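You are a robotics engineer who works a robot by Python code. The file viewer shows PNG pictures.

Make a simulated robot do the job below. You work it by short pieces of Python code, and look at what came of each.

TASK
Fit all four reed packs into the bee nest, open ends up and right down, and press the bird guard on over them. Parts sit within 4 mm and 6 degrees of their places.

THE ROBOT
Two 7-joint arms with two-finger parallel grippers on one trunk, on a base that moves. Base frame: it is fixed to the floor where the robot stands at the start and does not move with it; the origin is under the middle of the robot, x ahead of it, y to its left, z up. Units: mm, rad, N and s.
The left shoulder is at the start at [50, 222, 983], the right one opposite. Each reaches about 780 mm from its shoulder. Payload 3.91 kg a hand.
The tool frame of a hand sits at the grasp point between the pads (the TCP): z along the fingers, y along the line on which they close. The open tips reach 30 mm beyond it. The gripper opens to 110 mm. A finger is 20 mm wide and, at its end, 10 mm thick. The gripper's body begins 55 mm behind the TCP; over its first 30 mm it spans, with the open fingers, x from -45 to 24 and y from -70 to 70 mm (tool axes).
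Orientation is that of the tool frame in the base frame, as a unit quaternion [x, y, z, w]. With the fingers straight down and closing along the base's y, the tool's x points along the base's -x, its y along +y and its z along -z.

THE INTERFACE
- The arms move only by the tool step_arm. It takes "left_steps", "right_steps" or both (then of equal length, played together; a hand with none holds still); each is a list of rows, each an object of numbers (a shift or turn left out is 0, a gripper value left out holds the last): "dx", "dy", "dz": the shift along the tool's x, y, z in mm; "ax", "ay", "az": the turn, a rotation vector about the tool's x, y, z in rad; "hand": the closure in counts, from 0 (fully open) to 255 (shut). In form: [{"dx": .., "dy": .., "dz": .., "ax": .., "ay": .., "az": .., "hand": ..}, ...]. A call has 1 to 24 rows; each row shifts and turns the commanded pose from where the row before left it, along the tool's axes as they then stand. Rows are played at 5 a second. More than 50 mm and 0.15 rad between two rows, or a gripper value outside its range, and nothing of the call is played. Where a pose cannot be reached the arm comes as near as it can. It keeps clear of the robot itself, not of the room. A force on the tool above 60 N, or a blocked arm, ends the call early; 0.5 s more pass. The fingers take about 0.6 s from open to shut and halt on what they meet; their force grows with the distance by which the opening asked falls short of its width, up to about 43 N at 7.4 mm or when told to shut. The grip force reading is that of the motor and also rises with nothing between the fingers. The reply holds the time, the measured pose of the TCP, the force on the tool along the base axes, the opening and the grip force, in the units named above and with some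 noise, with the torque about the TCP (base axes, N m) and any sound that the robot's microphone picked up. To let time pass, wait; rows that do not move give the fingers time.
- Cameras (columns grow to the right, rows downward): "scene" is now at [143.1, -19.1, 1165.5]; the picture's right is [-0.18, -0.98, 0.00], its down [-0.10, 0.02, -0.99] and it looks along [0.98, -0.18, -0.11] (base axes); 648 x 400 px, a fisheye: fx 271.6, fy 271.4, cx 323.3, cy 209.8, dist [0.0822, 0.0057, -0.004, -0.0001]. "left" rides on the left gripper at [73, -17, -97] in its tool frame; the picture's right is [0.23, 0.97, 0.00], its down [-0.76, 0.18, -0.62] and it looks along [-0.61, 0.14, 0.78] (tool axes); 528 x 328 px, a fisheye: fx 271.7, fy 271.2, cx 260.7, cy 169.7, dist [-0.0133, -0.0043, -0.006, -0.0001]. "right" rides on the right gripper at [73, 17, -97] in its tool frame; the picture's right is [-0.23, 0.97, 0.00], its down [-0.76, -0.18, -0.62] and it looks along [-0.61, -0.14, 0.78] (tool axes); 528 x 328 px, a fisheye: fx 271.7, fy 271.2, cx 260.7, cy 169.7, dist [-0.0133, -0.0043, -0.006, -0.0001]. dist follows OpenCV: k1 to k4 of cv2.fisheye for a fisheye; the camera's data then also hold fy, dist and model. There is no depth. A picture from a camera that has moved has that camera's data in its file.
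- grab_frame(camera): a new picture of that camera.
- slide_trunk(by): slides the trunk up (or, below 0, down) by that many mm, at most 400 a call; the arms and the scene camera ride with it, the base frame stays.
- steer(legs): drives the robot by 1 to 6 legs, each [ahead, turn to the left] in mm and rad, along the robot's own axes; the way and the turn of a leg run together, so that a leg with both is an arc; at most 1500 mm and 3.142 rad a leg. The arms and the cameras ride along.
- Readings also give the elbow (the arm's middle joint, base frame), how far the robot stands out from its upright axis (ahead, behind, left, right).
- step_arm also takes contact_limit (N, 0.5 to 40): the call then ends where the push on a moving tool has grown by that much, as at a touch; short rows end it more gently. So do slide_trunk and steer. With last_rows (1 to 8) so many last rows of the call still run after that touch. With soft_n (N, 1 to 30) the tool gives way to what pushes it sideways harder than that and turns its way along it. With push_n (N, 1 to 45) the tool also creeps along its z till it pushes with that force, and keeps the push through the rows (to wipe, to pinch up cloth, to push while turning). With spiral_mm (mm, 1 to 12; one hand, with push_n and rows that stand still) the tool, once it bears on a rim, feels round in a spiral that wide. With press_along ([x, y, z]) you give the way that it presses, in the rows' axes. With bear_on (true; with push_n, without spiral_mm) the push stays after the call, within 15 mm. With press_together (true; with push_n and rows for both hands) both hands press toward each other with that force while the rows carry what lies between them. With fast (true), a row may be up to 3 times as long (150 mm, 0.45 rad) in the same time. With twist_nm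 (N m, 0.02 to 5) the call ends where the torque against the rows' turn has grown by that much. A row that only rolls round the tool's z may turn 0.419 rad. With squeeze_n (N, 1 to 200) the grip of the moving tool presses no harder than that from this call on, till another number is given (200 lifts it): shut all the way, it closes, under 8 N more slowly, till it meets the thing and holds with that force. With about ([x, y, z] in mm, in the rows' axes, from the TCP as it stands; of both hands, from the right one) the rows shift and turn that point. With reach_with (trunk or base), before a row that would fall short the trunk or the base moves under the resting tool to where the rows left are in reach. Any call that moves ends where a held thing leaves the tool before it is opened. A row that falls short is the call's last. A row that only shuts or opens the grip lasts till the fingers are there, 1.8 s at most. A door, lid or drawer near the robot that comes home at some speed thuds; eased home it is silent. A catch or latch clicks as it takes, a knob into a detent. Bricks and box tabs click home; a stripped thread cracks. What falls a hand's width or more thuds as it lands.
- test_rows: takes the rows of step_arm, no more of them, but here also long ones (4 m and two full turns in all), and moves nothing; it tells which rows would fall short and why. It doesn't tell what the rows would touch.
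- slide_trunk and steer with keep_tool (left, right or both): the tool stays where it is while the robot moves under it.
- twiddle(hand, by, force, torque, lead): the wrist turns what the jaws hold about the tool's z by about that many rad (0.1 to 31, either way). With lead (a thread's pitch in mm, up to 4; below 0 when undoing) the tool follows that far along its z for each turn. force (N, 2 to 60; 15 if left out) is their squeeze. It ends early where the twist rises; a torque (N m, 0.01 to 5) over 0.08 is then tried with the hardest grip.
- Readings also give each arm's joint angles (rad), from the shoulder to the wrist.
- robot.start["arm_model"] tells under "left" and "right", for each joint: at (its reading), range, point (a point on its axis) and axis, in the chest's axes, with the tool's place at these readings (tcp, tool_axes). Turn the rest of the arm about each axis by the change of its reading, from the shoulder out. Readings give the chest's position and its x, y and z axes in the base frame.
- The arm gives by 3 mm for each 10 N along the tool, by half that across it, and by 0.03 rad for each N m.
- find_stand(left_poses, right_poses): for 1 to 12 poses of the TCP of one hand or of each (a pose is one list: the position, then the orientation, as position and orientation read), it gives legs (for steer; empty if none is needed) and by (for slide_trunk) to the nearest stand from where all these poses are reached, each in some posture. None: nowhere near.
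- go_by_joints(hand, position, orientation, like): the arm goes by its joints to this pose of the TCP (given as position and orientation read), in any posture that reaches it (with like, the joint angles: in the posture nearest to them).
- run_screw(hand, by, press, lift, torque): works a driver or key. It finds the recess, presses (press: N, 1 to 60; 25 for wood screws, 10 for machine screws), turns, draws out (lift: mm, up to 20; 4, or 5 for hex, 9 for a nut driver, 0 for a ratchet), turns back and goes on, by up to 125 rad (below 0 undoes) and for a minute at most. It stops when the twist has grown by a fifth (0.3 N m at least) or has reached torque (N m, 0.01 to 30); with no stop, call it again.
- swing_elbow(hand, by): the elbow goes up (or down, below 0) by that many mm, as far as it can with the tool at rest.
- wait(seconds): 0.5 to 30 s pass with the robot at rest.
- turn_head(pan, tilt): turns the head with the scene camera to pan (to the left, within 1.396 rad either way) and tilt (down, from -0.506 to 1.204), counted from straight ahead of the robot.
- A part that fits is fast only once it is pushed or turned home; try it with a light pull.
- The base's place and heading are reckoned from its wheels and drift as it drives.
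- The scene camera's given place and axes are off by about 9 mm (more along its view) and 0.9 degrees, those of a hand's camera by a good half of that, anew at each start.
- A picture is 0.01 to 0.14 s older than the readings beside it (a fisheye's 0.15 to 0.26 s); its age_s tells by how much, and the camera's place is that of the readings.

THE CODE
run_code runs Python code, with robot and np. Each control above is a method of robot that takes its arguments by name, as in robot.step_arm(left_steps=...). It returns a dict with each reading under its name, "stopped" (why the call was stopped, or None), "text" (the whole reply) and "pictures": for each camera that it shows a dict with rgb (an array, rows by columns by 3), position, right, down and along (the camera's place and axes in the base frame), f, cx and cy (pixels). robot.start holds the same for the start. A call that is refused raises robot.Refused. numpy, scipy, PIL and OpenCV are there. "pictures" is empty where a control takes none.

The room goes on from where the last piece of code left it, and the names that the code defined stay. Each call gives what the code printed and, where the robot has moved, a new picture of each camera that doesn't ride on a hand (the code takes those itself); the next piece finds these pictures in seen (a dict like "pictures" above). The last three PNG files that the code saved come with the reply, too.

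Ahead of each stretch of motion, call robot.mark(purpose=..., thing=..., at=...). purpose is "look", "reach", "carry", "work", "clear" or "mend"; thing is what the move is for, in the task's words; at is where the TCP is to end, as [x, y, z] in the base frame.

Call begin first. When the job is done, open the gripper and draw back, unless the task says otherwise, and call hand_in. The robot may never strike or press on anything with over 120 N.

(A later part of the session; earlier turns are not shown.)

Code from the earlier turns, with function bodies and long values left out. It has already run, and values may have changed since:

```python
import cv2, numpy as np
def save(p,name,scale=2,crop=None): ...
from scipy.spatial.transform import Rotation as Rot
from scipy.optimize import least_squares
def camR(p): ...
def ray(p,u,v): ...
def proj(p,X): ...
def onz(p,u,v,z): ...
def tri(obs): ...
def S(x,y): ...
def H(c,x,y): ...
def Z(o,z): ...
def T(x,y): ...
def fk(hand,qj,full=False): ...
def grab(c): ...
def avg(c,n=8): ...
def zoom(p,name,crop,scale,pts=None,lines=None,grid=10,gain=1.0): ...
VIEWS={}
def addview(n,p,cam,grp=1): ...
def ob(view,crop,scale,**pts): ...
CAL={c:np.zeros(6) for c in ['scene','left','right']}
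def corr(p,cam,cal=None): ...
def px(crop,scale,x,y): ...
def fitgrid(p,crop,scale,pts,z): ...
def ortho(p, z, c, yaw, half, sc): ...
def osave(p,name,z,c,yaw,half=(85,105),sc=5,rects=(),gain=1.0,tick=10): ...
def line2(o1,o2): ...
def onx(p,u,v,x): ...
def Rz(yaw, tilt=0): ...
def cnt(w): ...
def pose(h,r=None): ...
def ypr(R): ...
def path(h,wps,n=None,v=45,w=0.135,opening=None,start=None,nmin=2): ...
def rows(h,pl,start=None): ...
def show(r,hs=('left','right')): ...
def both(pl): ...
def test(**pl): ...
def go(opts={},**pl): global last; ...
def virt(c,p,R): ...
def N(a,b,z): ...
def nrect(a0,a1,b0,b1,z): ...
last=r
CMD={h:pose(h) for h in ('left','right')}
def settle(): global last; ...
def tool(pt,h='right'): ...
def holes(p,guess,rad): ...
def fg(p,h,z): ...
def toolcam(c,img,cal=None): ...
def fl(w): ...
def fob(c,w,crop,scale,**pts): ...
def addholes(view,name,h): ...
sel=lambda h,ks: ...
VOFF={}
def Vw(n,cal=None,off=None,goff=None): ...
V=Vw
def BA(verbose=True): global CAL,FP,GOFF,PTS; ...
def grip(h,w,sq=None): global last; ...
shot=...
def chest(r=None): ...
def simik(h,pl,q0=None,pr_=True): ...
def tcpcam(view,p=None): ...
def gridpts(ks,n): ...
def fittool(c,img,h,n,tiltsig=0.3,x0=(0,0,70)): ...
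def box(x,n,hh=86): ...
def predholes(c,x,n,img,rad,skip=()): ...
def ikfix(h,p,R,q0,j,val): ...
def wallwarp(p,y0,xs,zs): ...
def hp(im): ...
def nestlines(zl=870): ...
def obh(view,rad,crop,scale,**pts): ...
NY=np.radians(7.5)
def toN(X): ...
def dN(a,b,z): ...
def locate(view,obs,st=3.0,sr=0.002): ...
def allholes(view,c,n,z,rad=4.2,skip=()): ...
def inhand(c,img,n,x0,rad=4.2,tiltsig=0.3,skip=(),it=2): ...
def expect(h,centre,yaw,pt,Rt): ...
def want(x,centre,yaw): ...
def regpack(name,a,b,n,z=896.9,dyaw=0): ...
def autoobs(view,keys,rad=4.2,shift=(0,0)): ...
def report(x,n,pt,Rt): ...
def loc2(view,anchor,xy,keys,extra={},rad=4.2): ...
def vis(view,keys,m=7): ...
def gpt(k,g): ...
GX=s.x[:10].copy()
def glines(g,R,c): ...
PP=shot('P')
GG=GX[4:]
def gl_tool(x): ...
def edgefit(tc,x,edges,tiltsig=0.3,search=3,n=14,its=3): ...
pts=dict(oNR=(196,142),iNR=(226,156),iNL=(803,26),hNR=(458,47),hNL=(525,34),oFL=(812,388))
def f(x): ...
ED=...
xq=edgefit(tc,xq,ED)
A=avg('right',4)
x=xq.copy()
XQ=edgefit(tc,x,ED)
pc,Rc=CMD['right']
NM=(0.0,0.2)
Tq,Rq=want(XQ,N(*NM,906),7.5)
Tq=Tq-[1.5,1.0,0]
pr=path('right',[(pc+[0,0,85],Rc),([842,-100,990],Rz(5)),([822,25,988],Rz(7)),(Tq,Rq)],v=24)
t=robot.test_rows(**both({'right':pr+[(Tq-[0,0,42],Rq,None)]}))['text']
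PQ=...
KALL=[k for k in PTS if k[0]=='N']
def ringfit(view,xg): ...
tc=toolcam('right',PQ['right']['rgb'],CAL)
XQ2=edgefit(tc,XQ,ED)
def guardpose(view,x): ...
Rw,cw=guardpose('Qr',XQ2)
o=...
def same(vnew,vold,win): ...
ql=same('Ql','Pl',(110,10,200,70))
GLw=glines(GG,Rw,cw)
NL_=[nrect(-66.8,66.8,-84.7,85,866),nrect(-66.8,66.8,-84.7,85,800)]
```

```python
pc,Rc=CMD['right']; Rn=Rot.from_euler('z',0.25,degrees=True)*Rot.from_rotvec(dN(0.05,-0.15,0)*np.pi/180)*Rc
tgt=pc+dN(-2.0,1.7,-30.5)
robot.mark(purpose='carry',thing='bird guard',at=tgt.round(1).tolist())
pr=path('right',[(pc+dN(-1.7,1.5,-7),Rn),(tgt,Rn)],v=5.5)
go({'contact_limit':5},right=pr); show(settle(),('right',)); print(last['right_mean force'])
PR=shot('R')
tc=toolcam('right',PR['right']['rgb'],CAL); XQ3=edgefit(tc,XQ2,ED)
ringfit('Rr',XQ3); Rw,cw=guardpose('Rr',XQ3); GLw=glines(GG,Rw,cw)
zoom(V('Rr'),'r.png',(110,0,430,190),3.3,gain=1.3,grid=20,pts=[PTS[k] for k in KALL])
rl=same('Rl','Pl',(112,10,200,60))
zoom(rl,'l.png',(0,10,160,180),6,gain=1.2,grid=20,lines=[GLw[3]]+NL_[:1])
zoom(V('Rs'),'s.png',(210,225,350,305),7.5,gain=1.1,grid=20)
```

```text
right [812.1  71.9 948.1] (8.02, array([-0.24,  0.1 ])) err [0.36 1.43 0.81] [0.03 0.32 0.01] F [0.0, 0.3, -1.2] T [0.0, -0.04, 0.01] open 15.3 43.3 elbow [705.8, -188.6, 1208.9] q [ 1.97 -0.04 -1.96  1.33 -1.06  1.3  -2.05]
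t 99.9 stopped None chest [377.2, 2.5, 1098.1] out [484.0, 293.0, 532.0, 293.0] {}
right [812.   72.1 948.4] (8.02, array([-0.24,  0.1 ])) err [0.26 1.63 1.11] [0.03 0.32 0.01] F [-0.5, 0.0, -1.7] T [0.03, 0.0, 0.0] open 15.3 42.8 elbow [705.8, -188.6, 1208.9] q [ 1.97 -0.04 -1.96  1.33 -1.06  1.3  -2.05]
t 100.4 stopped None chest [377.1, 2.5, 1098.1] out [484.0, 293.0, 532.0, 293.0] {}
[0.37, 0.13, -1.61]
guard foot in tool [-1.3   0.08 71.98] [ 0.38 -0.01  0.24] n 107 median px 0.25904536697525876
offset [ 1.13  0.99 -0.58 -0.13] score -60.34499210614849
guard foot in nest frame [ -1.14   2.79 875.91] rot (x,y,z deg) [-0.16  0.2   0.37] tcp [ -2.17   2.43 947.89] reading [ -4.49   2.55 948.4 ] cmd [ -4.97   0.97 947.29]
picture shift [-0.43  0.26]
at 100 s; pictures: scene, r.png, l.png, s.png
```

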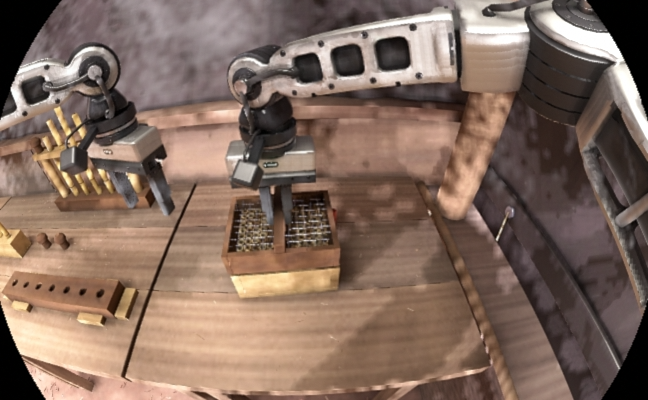

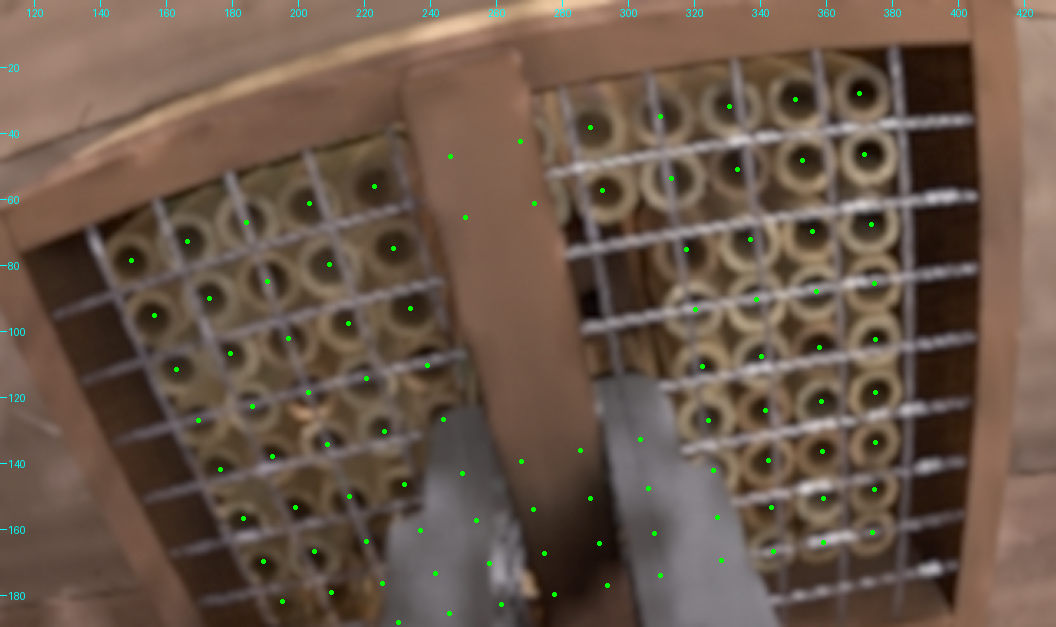

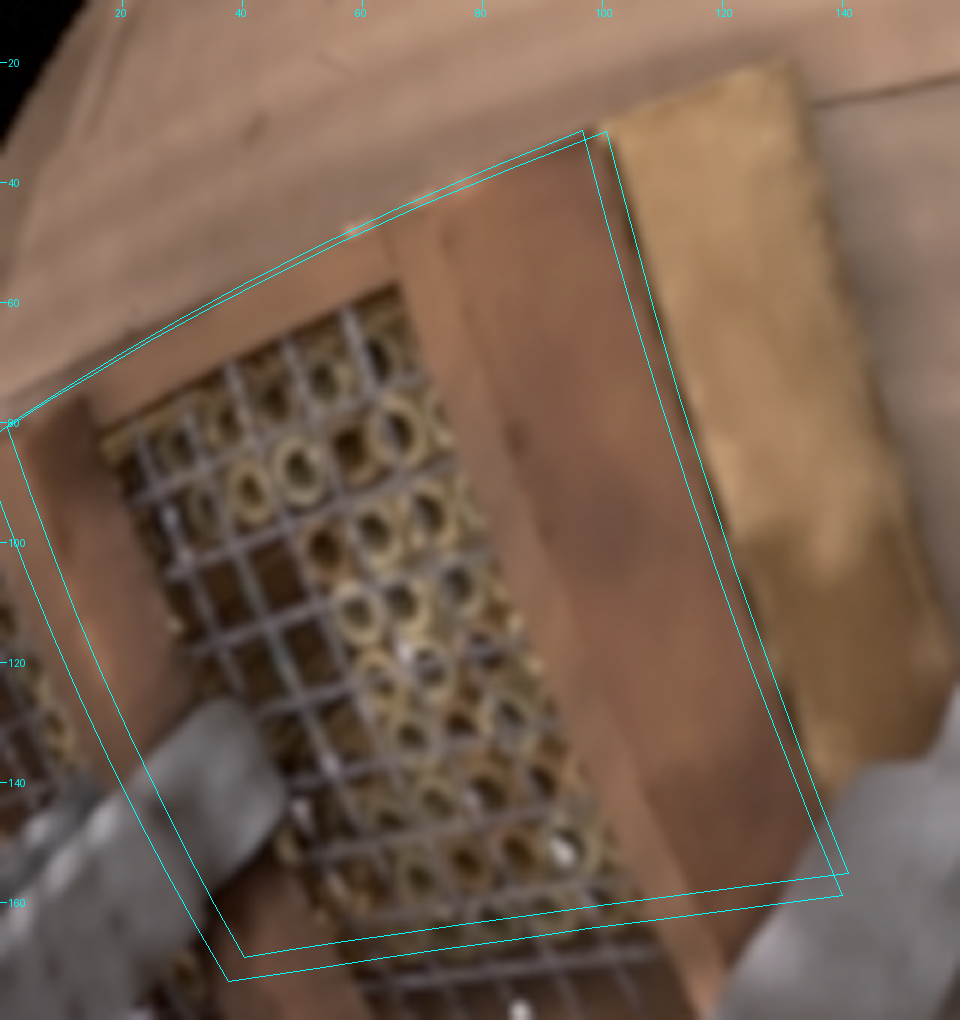

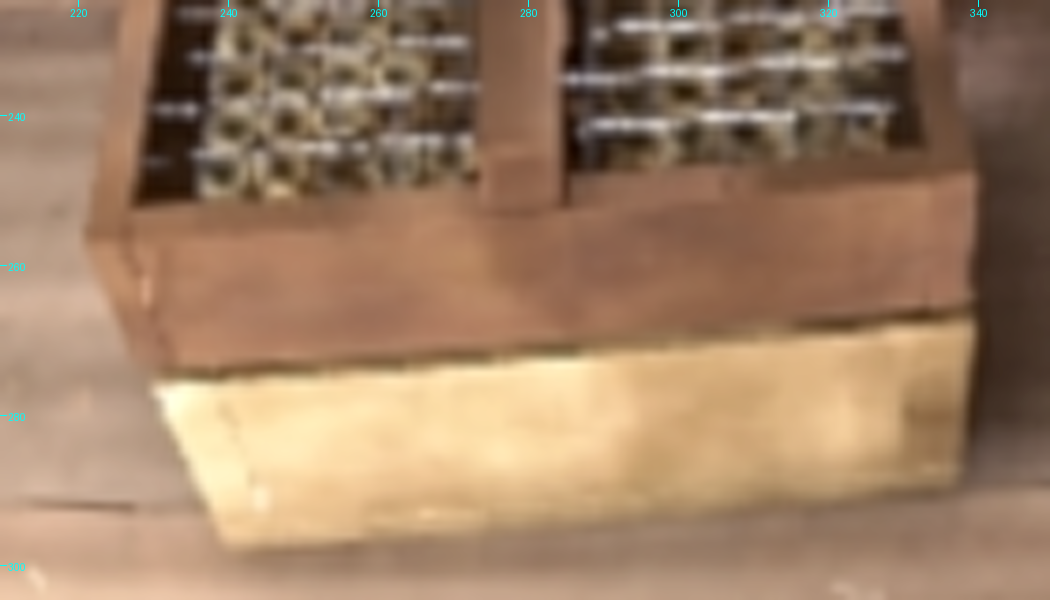

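```python
pc,Rc=CMD['right']; Rn=Rot.from_euler('z',-0.3,degrees=True)*Rc
tgt=pc+dN(0.9,-2.1,-10.5)
robot.mark(purpose='work',thing='bird guard',at=tgt.round(1).tolist())
pr=[(pc+dN(0.45,-1.05,-0.4),Rot.from_euler('z',-0.15,degrees=True)*Rc,None)]+[(pc+dN(0.9,-2.1,z),Rn,None) for z in (-1,-2,-3.2,-4.4,-5.6,-6.8,-8,-9.2,-10.5)]
go({'contact_limit':8},right=pr); print(last['text'][-300:]); show(settle(),('right',)); print(last['right_mean force'])
def gcheck(n):
    global XQ3
    PR=shot(n); tc=toolcam('right',PR['right']['rgb'],CAL); XQ3=edgefit(tc,XQ3,ED)
    ringfit(n+'r',XQ3); Rw,cw=guardpose(n+'r',XQ3); GLw=glines(GG,Rw,cw)
    zoom(V(n+'r'),'r.png',(110,0,430,190),3.3,gain=1.3,grid=20,pts=[PTS[k] for k in KALL])
    zoom(same(n+'l','Pl',(112,10,200,60)),'l.png',(0,10,160,180),6,gain=1.2,grid=20)
    zoom(V(n+'s'),'s.png',(210,225,350,305),7.5,gain=1.1,grid=20)
    return Rw,cw
Rw,cw=gcheck('S')
```

```text
right [814.6  70.4 941.4] (8.02, array([-0.23, -0.02])) err [1.7  1.9  4.61] [-0.09  0.31  0.31] F [1.2, 0.3, 1.3] T [-0.07, 0.4, 0.12] open 15.3 43.3 elbow [708.0, -185.0, 1204.6] q [ 1.96 -0.04 -1.97  1.34 -1.08  1.29 -2.05]
t 103.2 stopped stopped in row 10 (right hand): the force on the tool changed by as much as was asked; the commanded pose now lies on the row's line, as far along as the tool got chest [377.0, 2.5, 1098.0] out [484.0, 293.0, 532.0, 293.0] {'heard': 'snap'}
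t: 103.2
left_position: [795.0, 277.0, 987.5]
left_orientation: [0.096, 0.995, 0.002, 0.0]
left_contact_force: [-0.3, -0.3, 0.2]
left_ft_torque: [-0.02, 0.02, 0.01]
left_opening: 69.3
left_grasp_force: 0.0
left_joint angles: [2.173, 0.986, -2.07, 1.864, -1.264, 1.501, -2.555]
left_elbow: [576.9, 462.4, 1189.7]
right_position: [814.6, 70.4, 941.4]
right_orientation: [-0.07, 0.998, 0.0, -0.002]
right_contact_force: [1.2, 0.3, 1.3]
right_ft_torque: [-0.07, 0.4, 0.12]
right_opening: 15.3
right_grasp_force: 43.3
right_joint angles: [1.957, -0.038, -1.97, 1.34, -1.077, 1.29, -2.047]
right_elbow: [708.0, -185.0, 1204.6]
right joints allow a turn about the tool's z of: [3.665, -1.047]
trunk travel left (down, up): [-340.0, 142.0]
robot x, y, heading: [375.3, 7.0, 0.009]
stands out: [484.0, 293.0, 532.0, 293.0]
chest position: [377.0, 2.5, 1098.0]
chest axes: [[1.0, 0.008, 0.0], [-0.008, 1.0, 0.0], [0.0, 0.0, 1.0]]
head pan, tilt: [-0.002, 0.749]
heard: snap
stopped in row 10 (right hand): the force on the tool changed by as much as was asked; the commanded pose now lies on the row's line, as far along as the tool got
on: [377.0, 2.5, 1098.0]
chest axes: [[1.0, 0.008, 0.0], [-0.008, 1.0, 0.0], [0.0, 0.0, 1.0]]
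head pan, tilt: [-0.002, 0.749]
heard: snap
stopped in row 10 (right hand): the force on the tool changed by as much as was asked; the commanded pose now lies on the row's line, as far along as the tool got
right [814.6  70.4 941.4] (8.02, array([-0.23, -0.02])) err [0. 0. 0.] [0. 0. 0.] F [0.4, 0.6, -0.3] T [-0.09, -0.1, -0.1] open 15.3 43.3 elbow [708.0, -185.0, 1204.6] q [ 1.96 -0.04 -1.97  1.34 -1.08  1.29 -2.05]
t 103.7 stopped None chest [377.0, 2.5, 1098.1] out [484.0, 293.0, 532.0, 293.0] {}
[0.07, 0.39, 0.13]
guard foot in tool [-1.3  -0.07 71.96] [ 0.43 -0.04  0.11] n 105 median px 0.27584822872321646
offset [ 1.56  2.44 -1.45 -0.07] score -64.400713475978
guard foot in nest frame [ -0.66   0.75 869.21] rot (x,y,z deg) [-0.31  0.15  0.52] tcp [ -1.72   0.66 941.17] reading [ -2.13   0.53 941.4 ] cmd [ -2.13   0.53 941.4 ]
picture shift [ 0.72 -0.35]
at 104 s; pictures: scene, r.png, l.png, s.png
```

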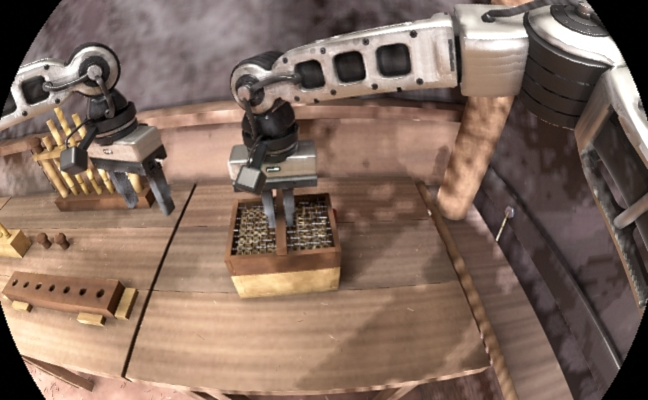

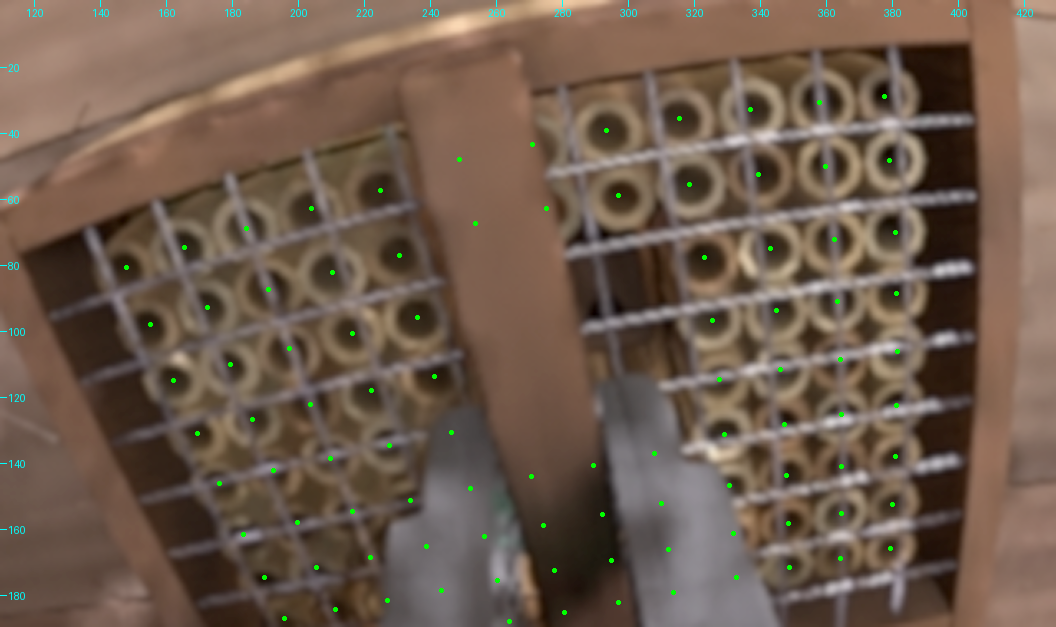

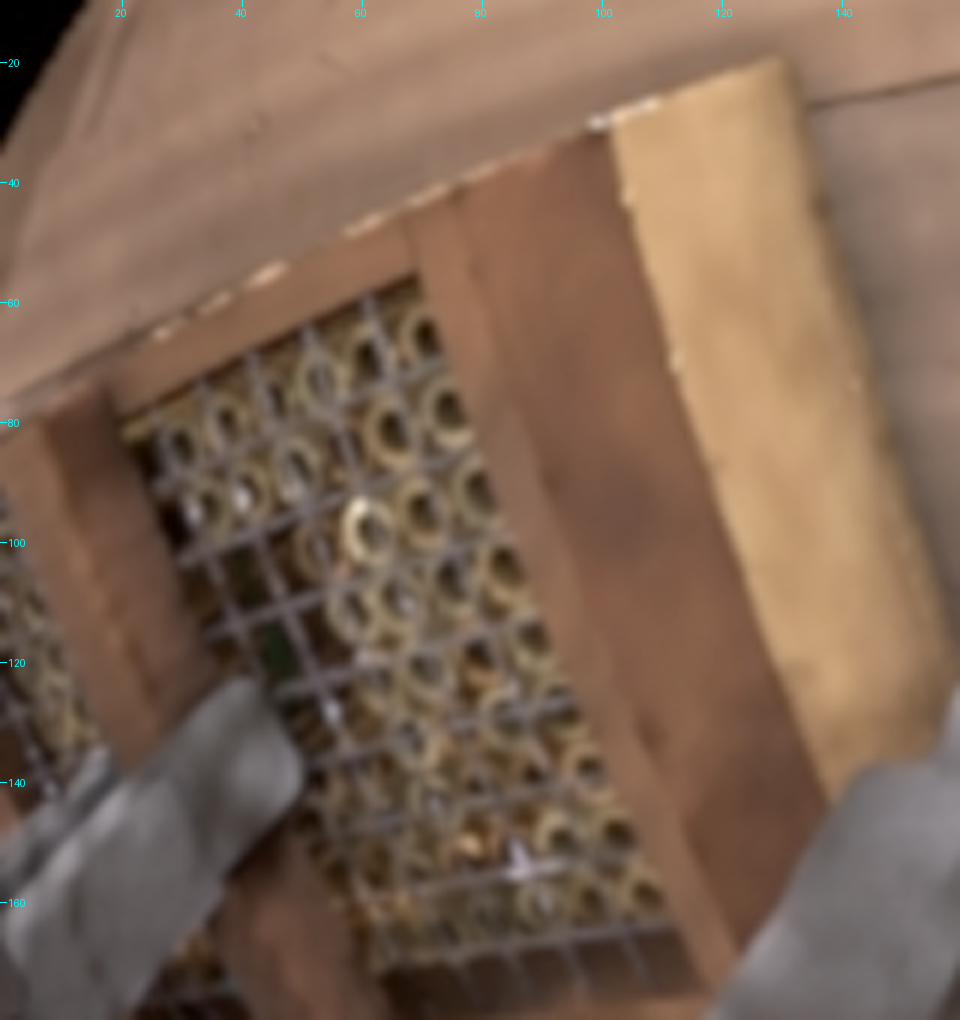

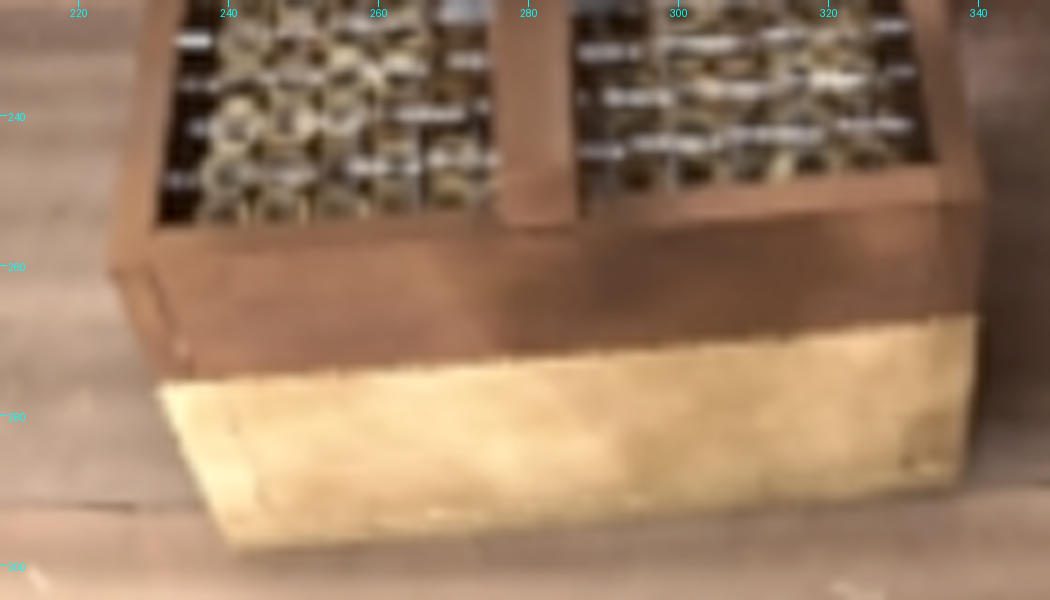

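```python
z0=last['right_position'][2]
robot.mark(purpose='work',thing='bird guard',at=[814.6,70.4,939])
last=robot.step_arm(right_steps=[{}]*5,push_n=25); print(last['text'][-420:]); show(last,('right',)); print(last.get('right_mean force'))
CMD['right']=pose('right')
Rw,cw=gcheck('T')
```

```text
-1.969, 1.333, -1.08, 1.292, -2.049]
right_elbow: [705.6, -187.8, 1199.2]
right joints allow a turn about the tool's z of: [3.665, -1.047]
trunk travel left (down, up): [-340.0, 142.0]
robot x, y, heading: [375.3, 7.0, 0.009]
stands out: [484.0, 293.0, 531.0, 293.0]
chest position: [375.9, 1.7, 1098.1]
chest axes: [[1.0, 0.0079, 0.0019], [-0.0079, 1.0, 0.0005], [-0.0019, -0.0005, 1.0]]
head pan, tilt: [-0.002, 0.749]
right [814.6  70.4 941.4] (8.02, array([-0.12,  0.11])) err [0. 0. 0.] [ 0.12 -0.11 -0.  ] F [-1.6, -2.4, 24.4] T [-0.21, 0.2, 0.09] open 15.3 43.4 elbow [705.6, -187.8, 1199.2] q [ 1.95 -0.04 -1.97  1.33 -1.08  1.29 -2.05]
t 104.8 stopped None chest [375.9, 1.7, 1098.1] out [484.0, 293.0, 531.0, 293.0] {}
[-0.66, -1.23, 17.41]
guard foot in tool [-1.29 -0.12 72.  ] [0.41 0.03 0.1 ] n 102 median px 0.2661646251692917
offset [ 1.54  2.33 -1.5  -0.05] score -61.04589040350528
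guard foot in nest frame [ -0.63   0.74 869.08] rot (x,y,z deg) [-0.24  0.16  0.51] tcp [ -1.76   0.64 941.08] reading [ -2.13   0.53 941.4 ] cmd [ -2.13   0.53 941.4 ]
picture shift [-0.34  0.98]
at 105 s; pictures: scene, r.png, l.png, s.png
```

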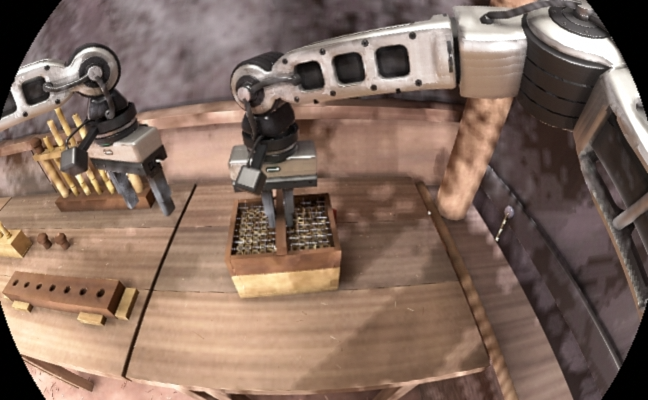

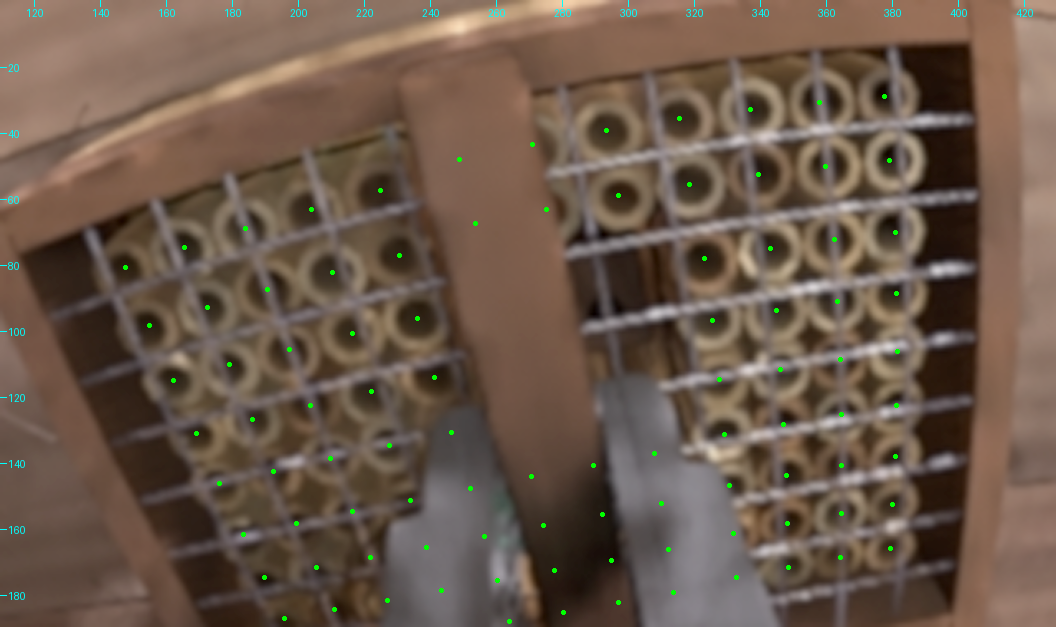

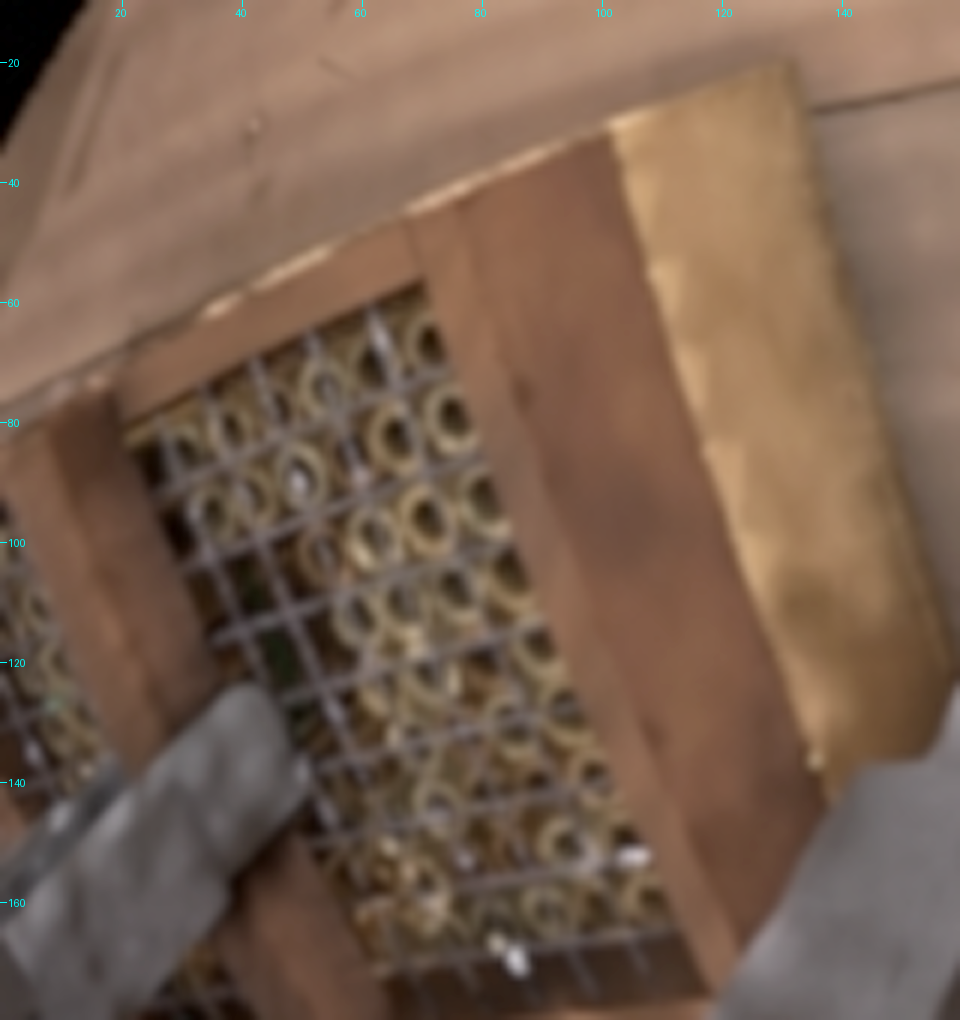

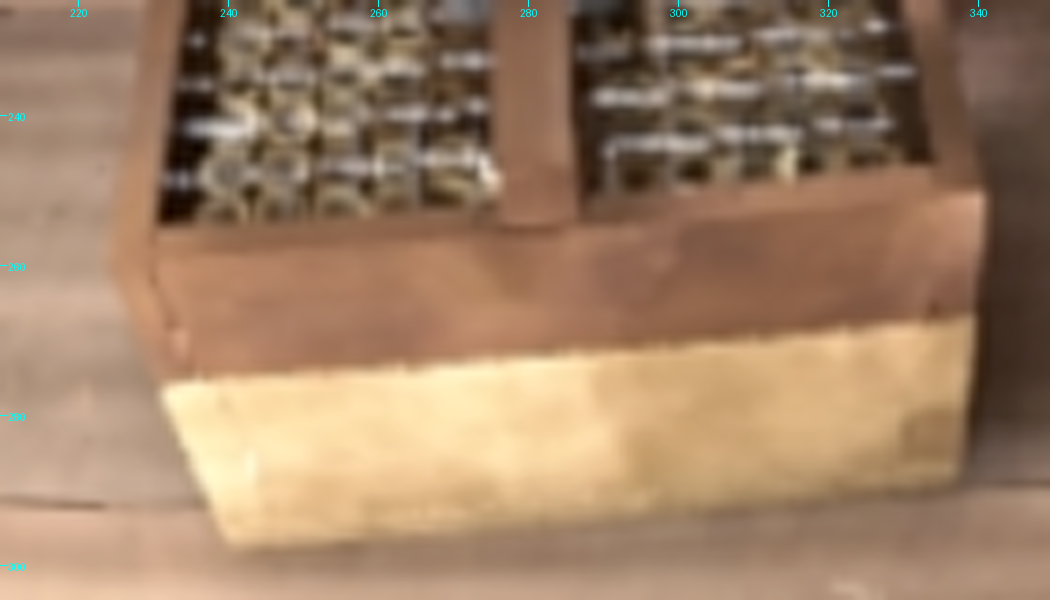

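```python
END=np.array([775,-95,1020.])
robot.mark(purpose='clear',thing='bird guard',at=END.tolist())
grip('right',44)
CMD['right']=pose('right'); pc,Rc=CMD['right']
pr=path('right',[(pc+[0,0,45],Rc),([795,-5,1012],Rc),(END,Rc)],v=36,opening=110)
pr=[(a,b,None if i<2 else g) for i,(a,b,g) in enumerate(pr)]
test(right=pr); print(simik('right',pr,pr_=False))
go(right=pr); show(settle())
PU=shot('U')
save(PU['right'],'r.png',2); zoom(V('Ul'),'l.png',(0,0,240,220),4.5,gain=1.2,grid=0); zoom(V('Us'),'s.png',(200,170,370,310),6,gain=1.1,grid=0)
```

```text
right [814.9  70.4 941.6] (8.02, array([-0.24,  0.1 ])) err [0.3 0.  0.2] [-0.01  0.11  0.  ] F [-0.5, 0.3, 0.5] T [-0.05, -0.01, -0.03] open 44.1 0.0 elbow [706.3, -187.4, 1202.0] q [ 1.95 -0.04 -1.97  1.34 -1.08  1.29 -2.05]
t 106.2 stopped None chest [377.9, 1.7, 1098.0] out [485.0, 293.0, 532.0, 293.0] {}
every row is in reach
[ 2.2   0.53 -1.95  1.85 -1.06  1.4  -2.1 ]
right [ 772.3  -95.6 1006.2] (7.68, array([-0.02,  0.34])) err [ -2.7  -0.6 -13.8] [ 0.24 -0.21 -0.34] F [-0.2, 0.0, 1.3] T [0.0, -0.01, 0.01] open 110.1 0.0 elbow [651.9, -356.0, 1245.1] q [ 2.18  0.54 -1.97  1.88 -1.09  1.37 -2.08]
t 108.4 stopped None chest [376.4, 1.0, 1099.7] out [468.0, 293.0, 532.0, 425.0] {}
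left [795.1 276.8 986.9] (-11.02, array([0.01, 0.11])) err [0.1 1.8 1.9] [ 0.11 -0.01 -0.02] F [-0.3, -0.2, -0.1] T [-0.02, -0.01, -0.03] open 69.3 0.0 elbow [574.6, 462.7, 1195.0] q [ 2.17  0.99 -2.07  1.87 -1.26  1.5  -2.56]
right [ 772.5  -95.1 1006. ] (7.68, array([-0.13,  0.22])) err [ -2.5  -0.1 -14. ] [ 0.12 -0.11 -0.34] F [0.6, 0.6, -0.8] T [0.0, -0.01, -0.01] open 110.1 0.1 elbow [651.9, -356.0, 1245.1] q [ 2.18  0.53 -1.97  1.88 -1.09  1.37 -2.08]
t 108.9 stopped None chest [376.4, 1.1, 1099.7] out [468.0, 293.0, 532.0, 424.0] {}
at 109 s; pictures: scene, r.png, l.png, s.png
```

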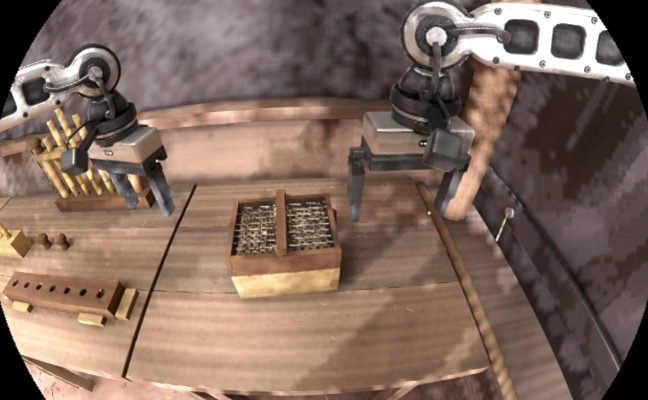

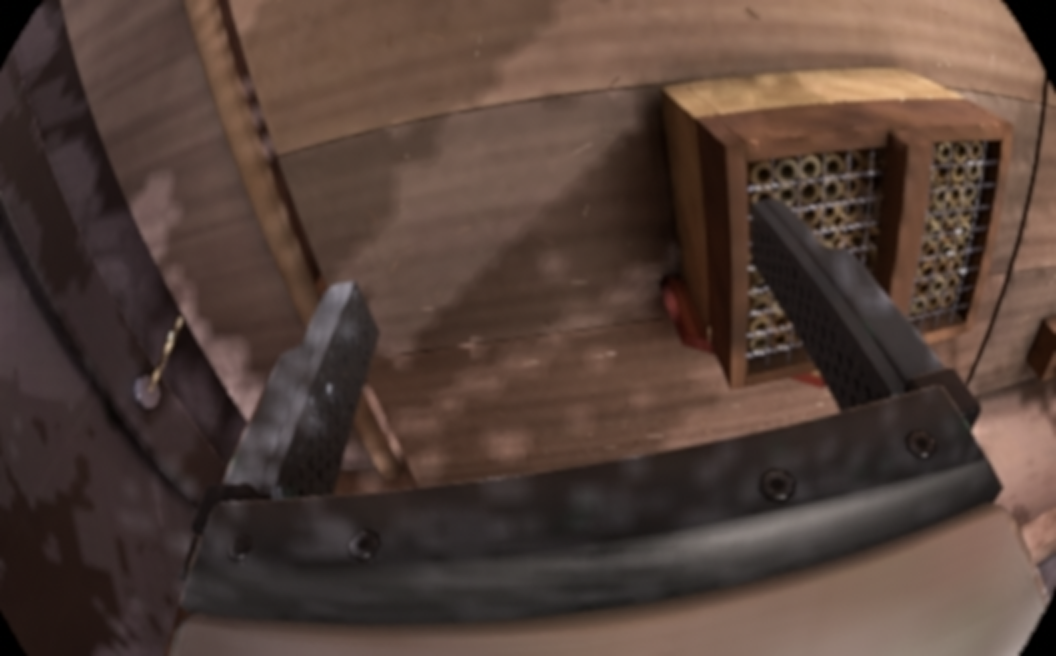

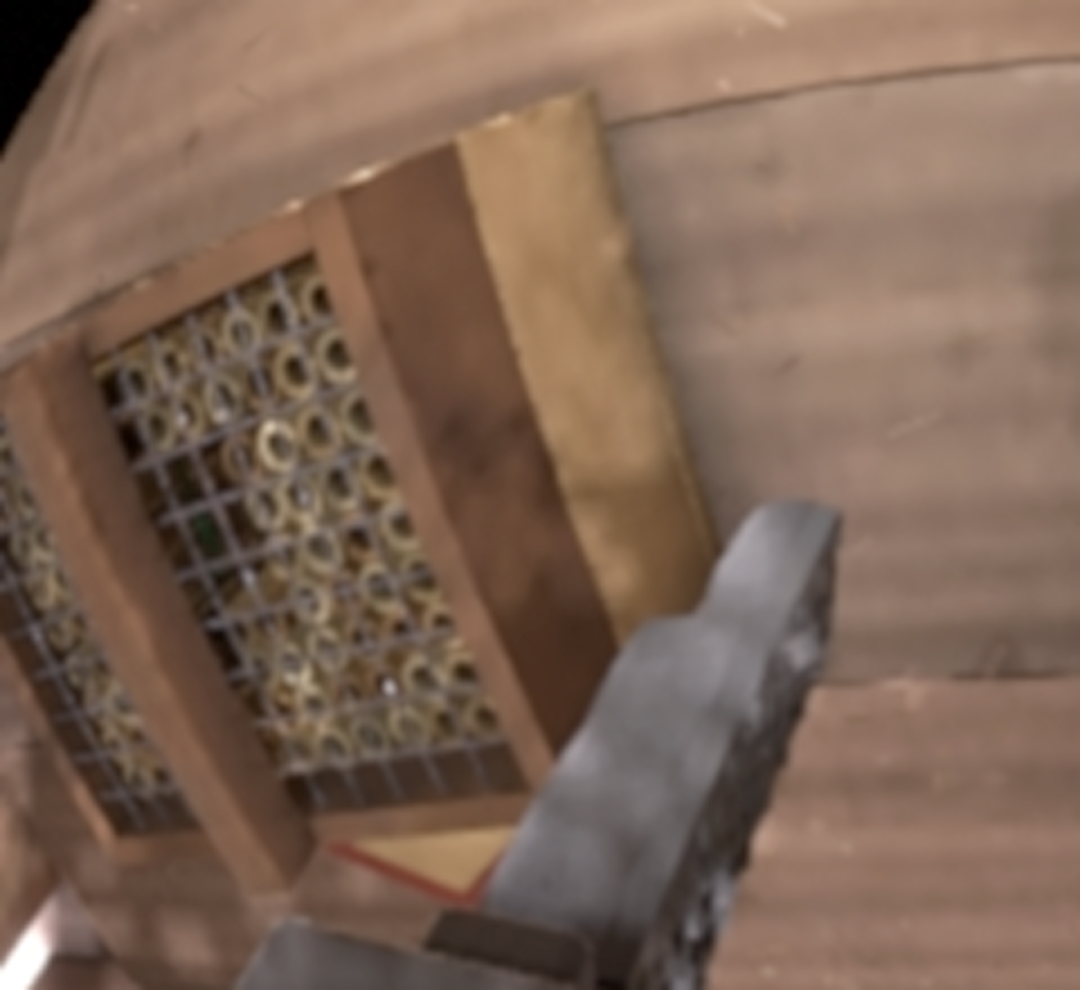

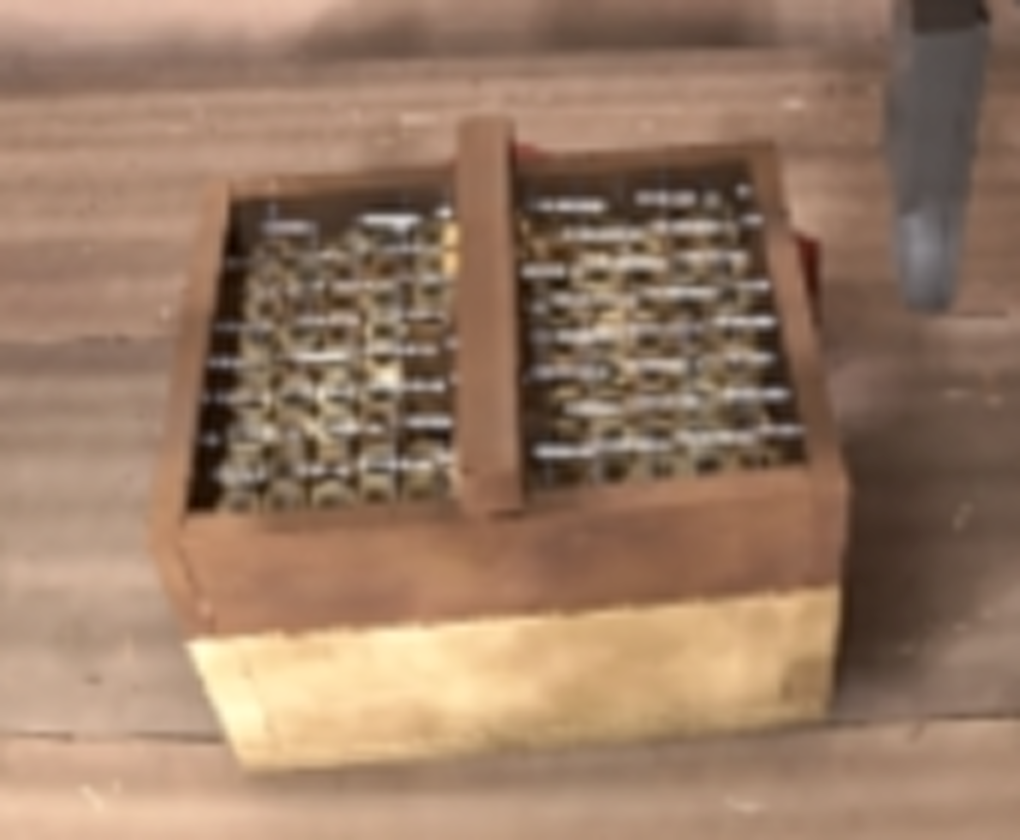

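Request:
hand_in()

```text
Handed in.
```

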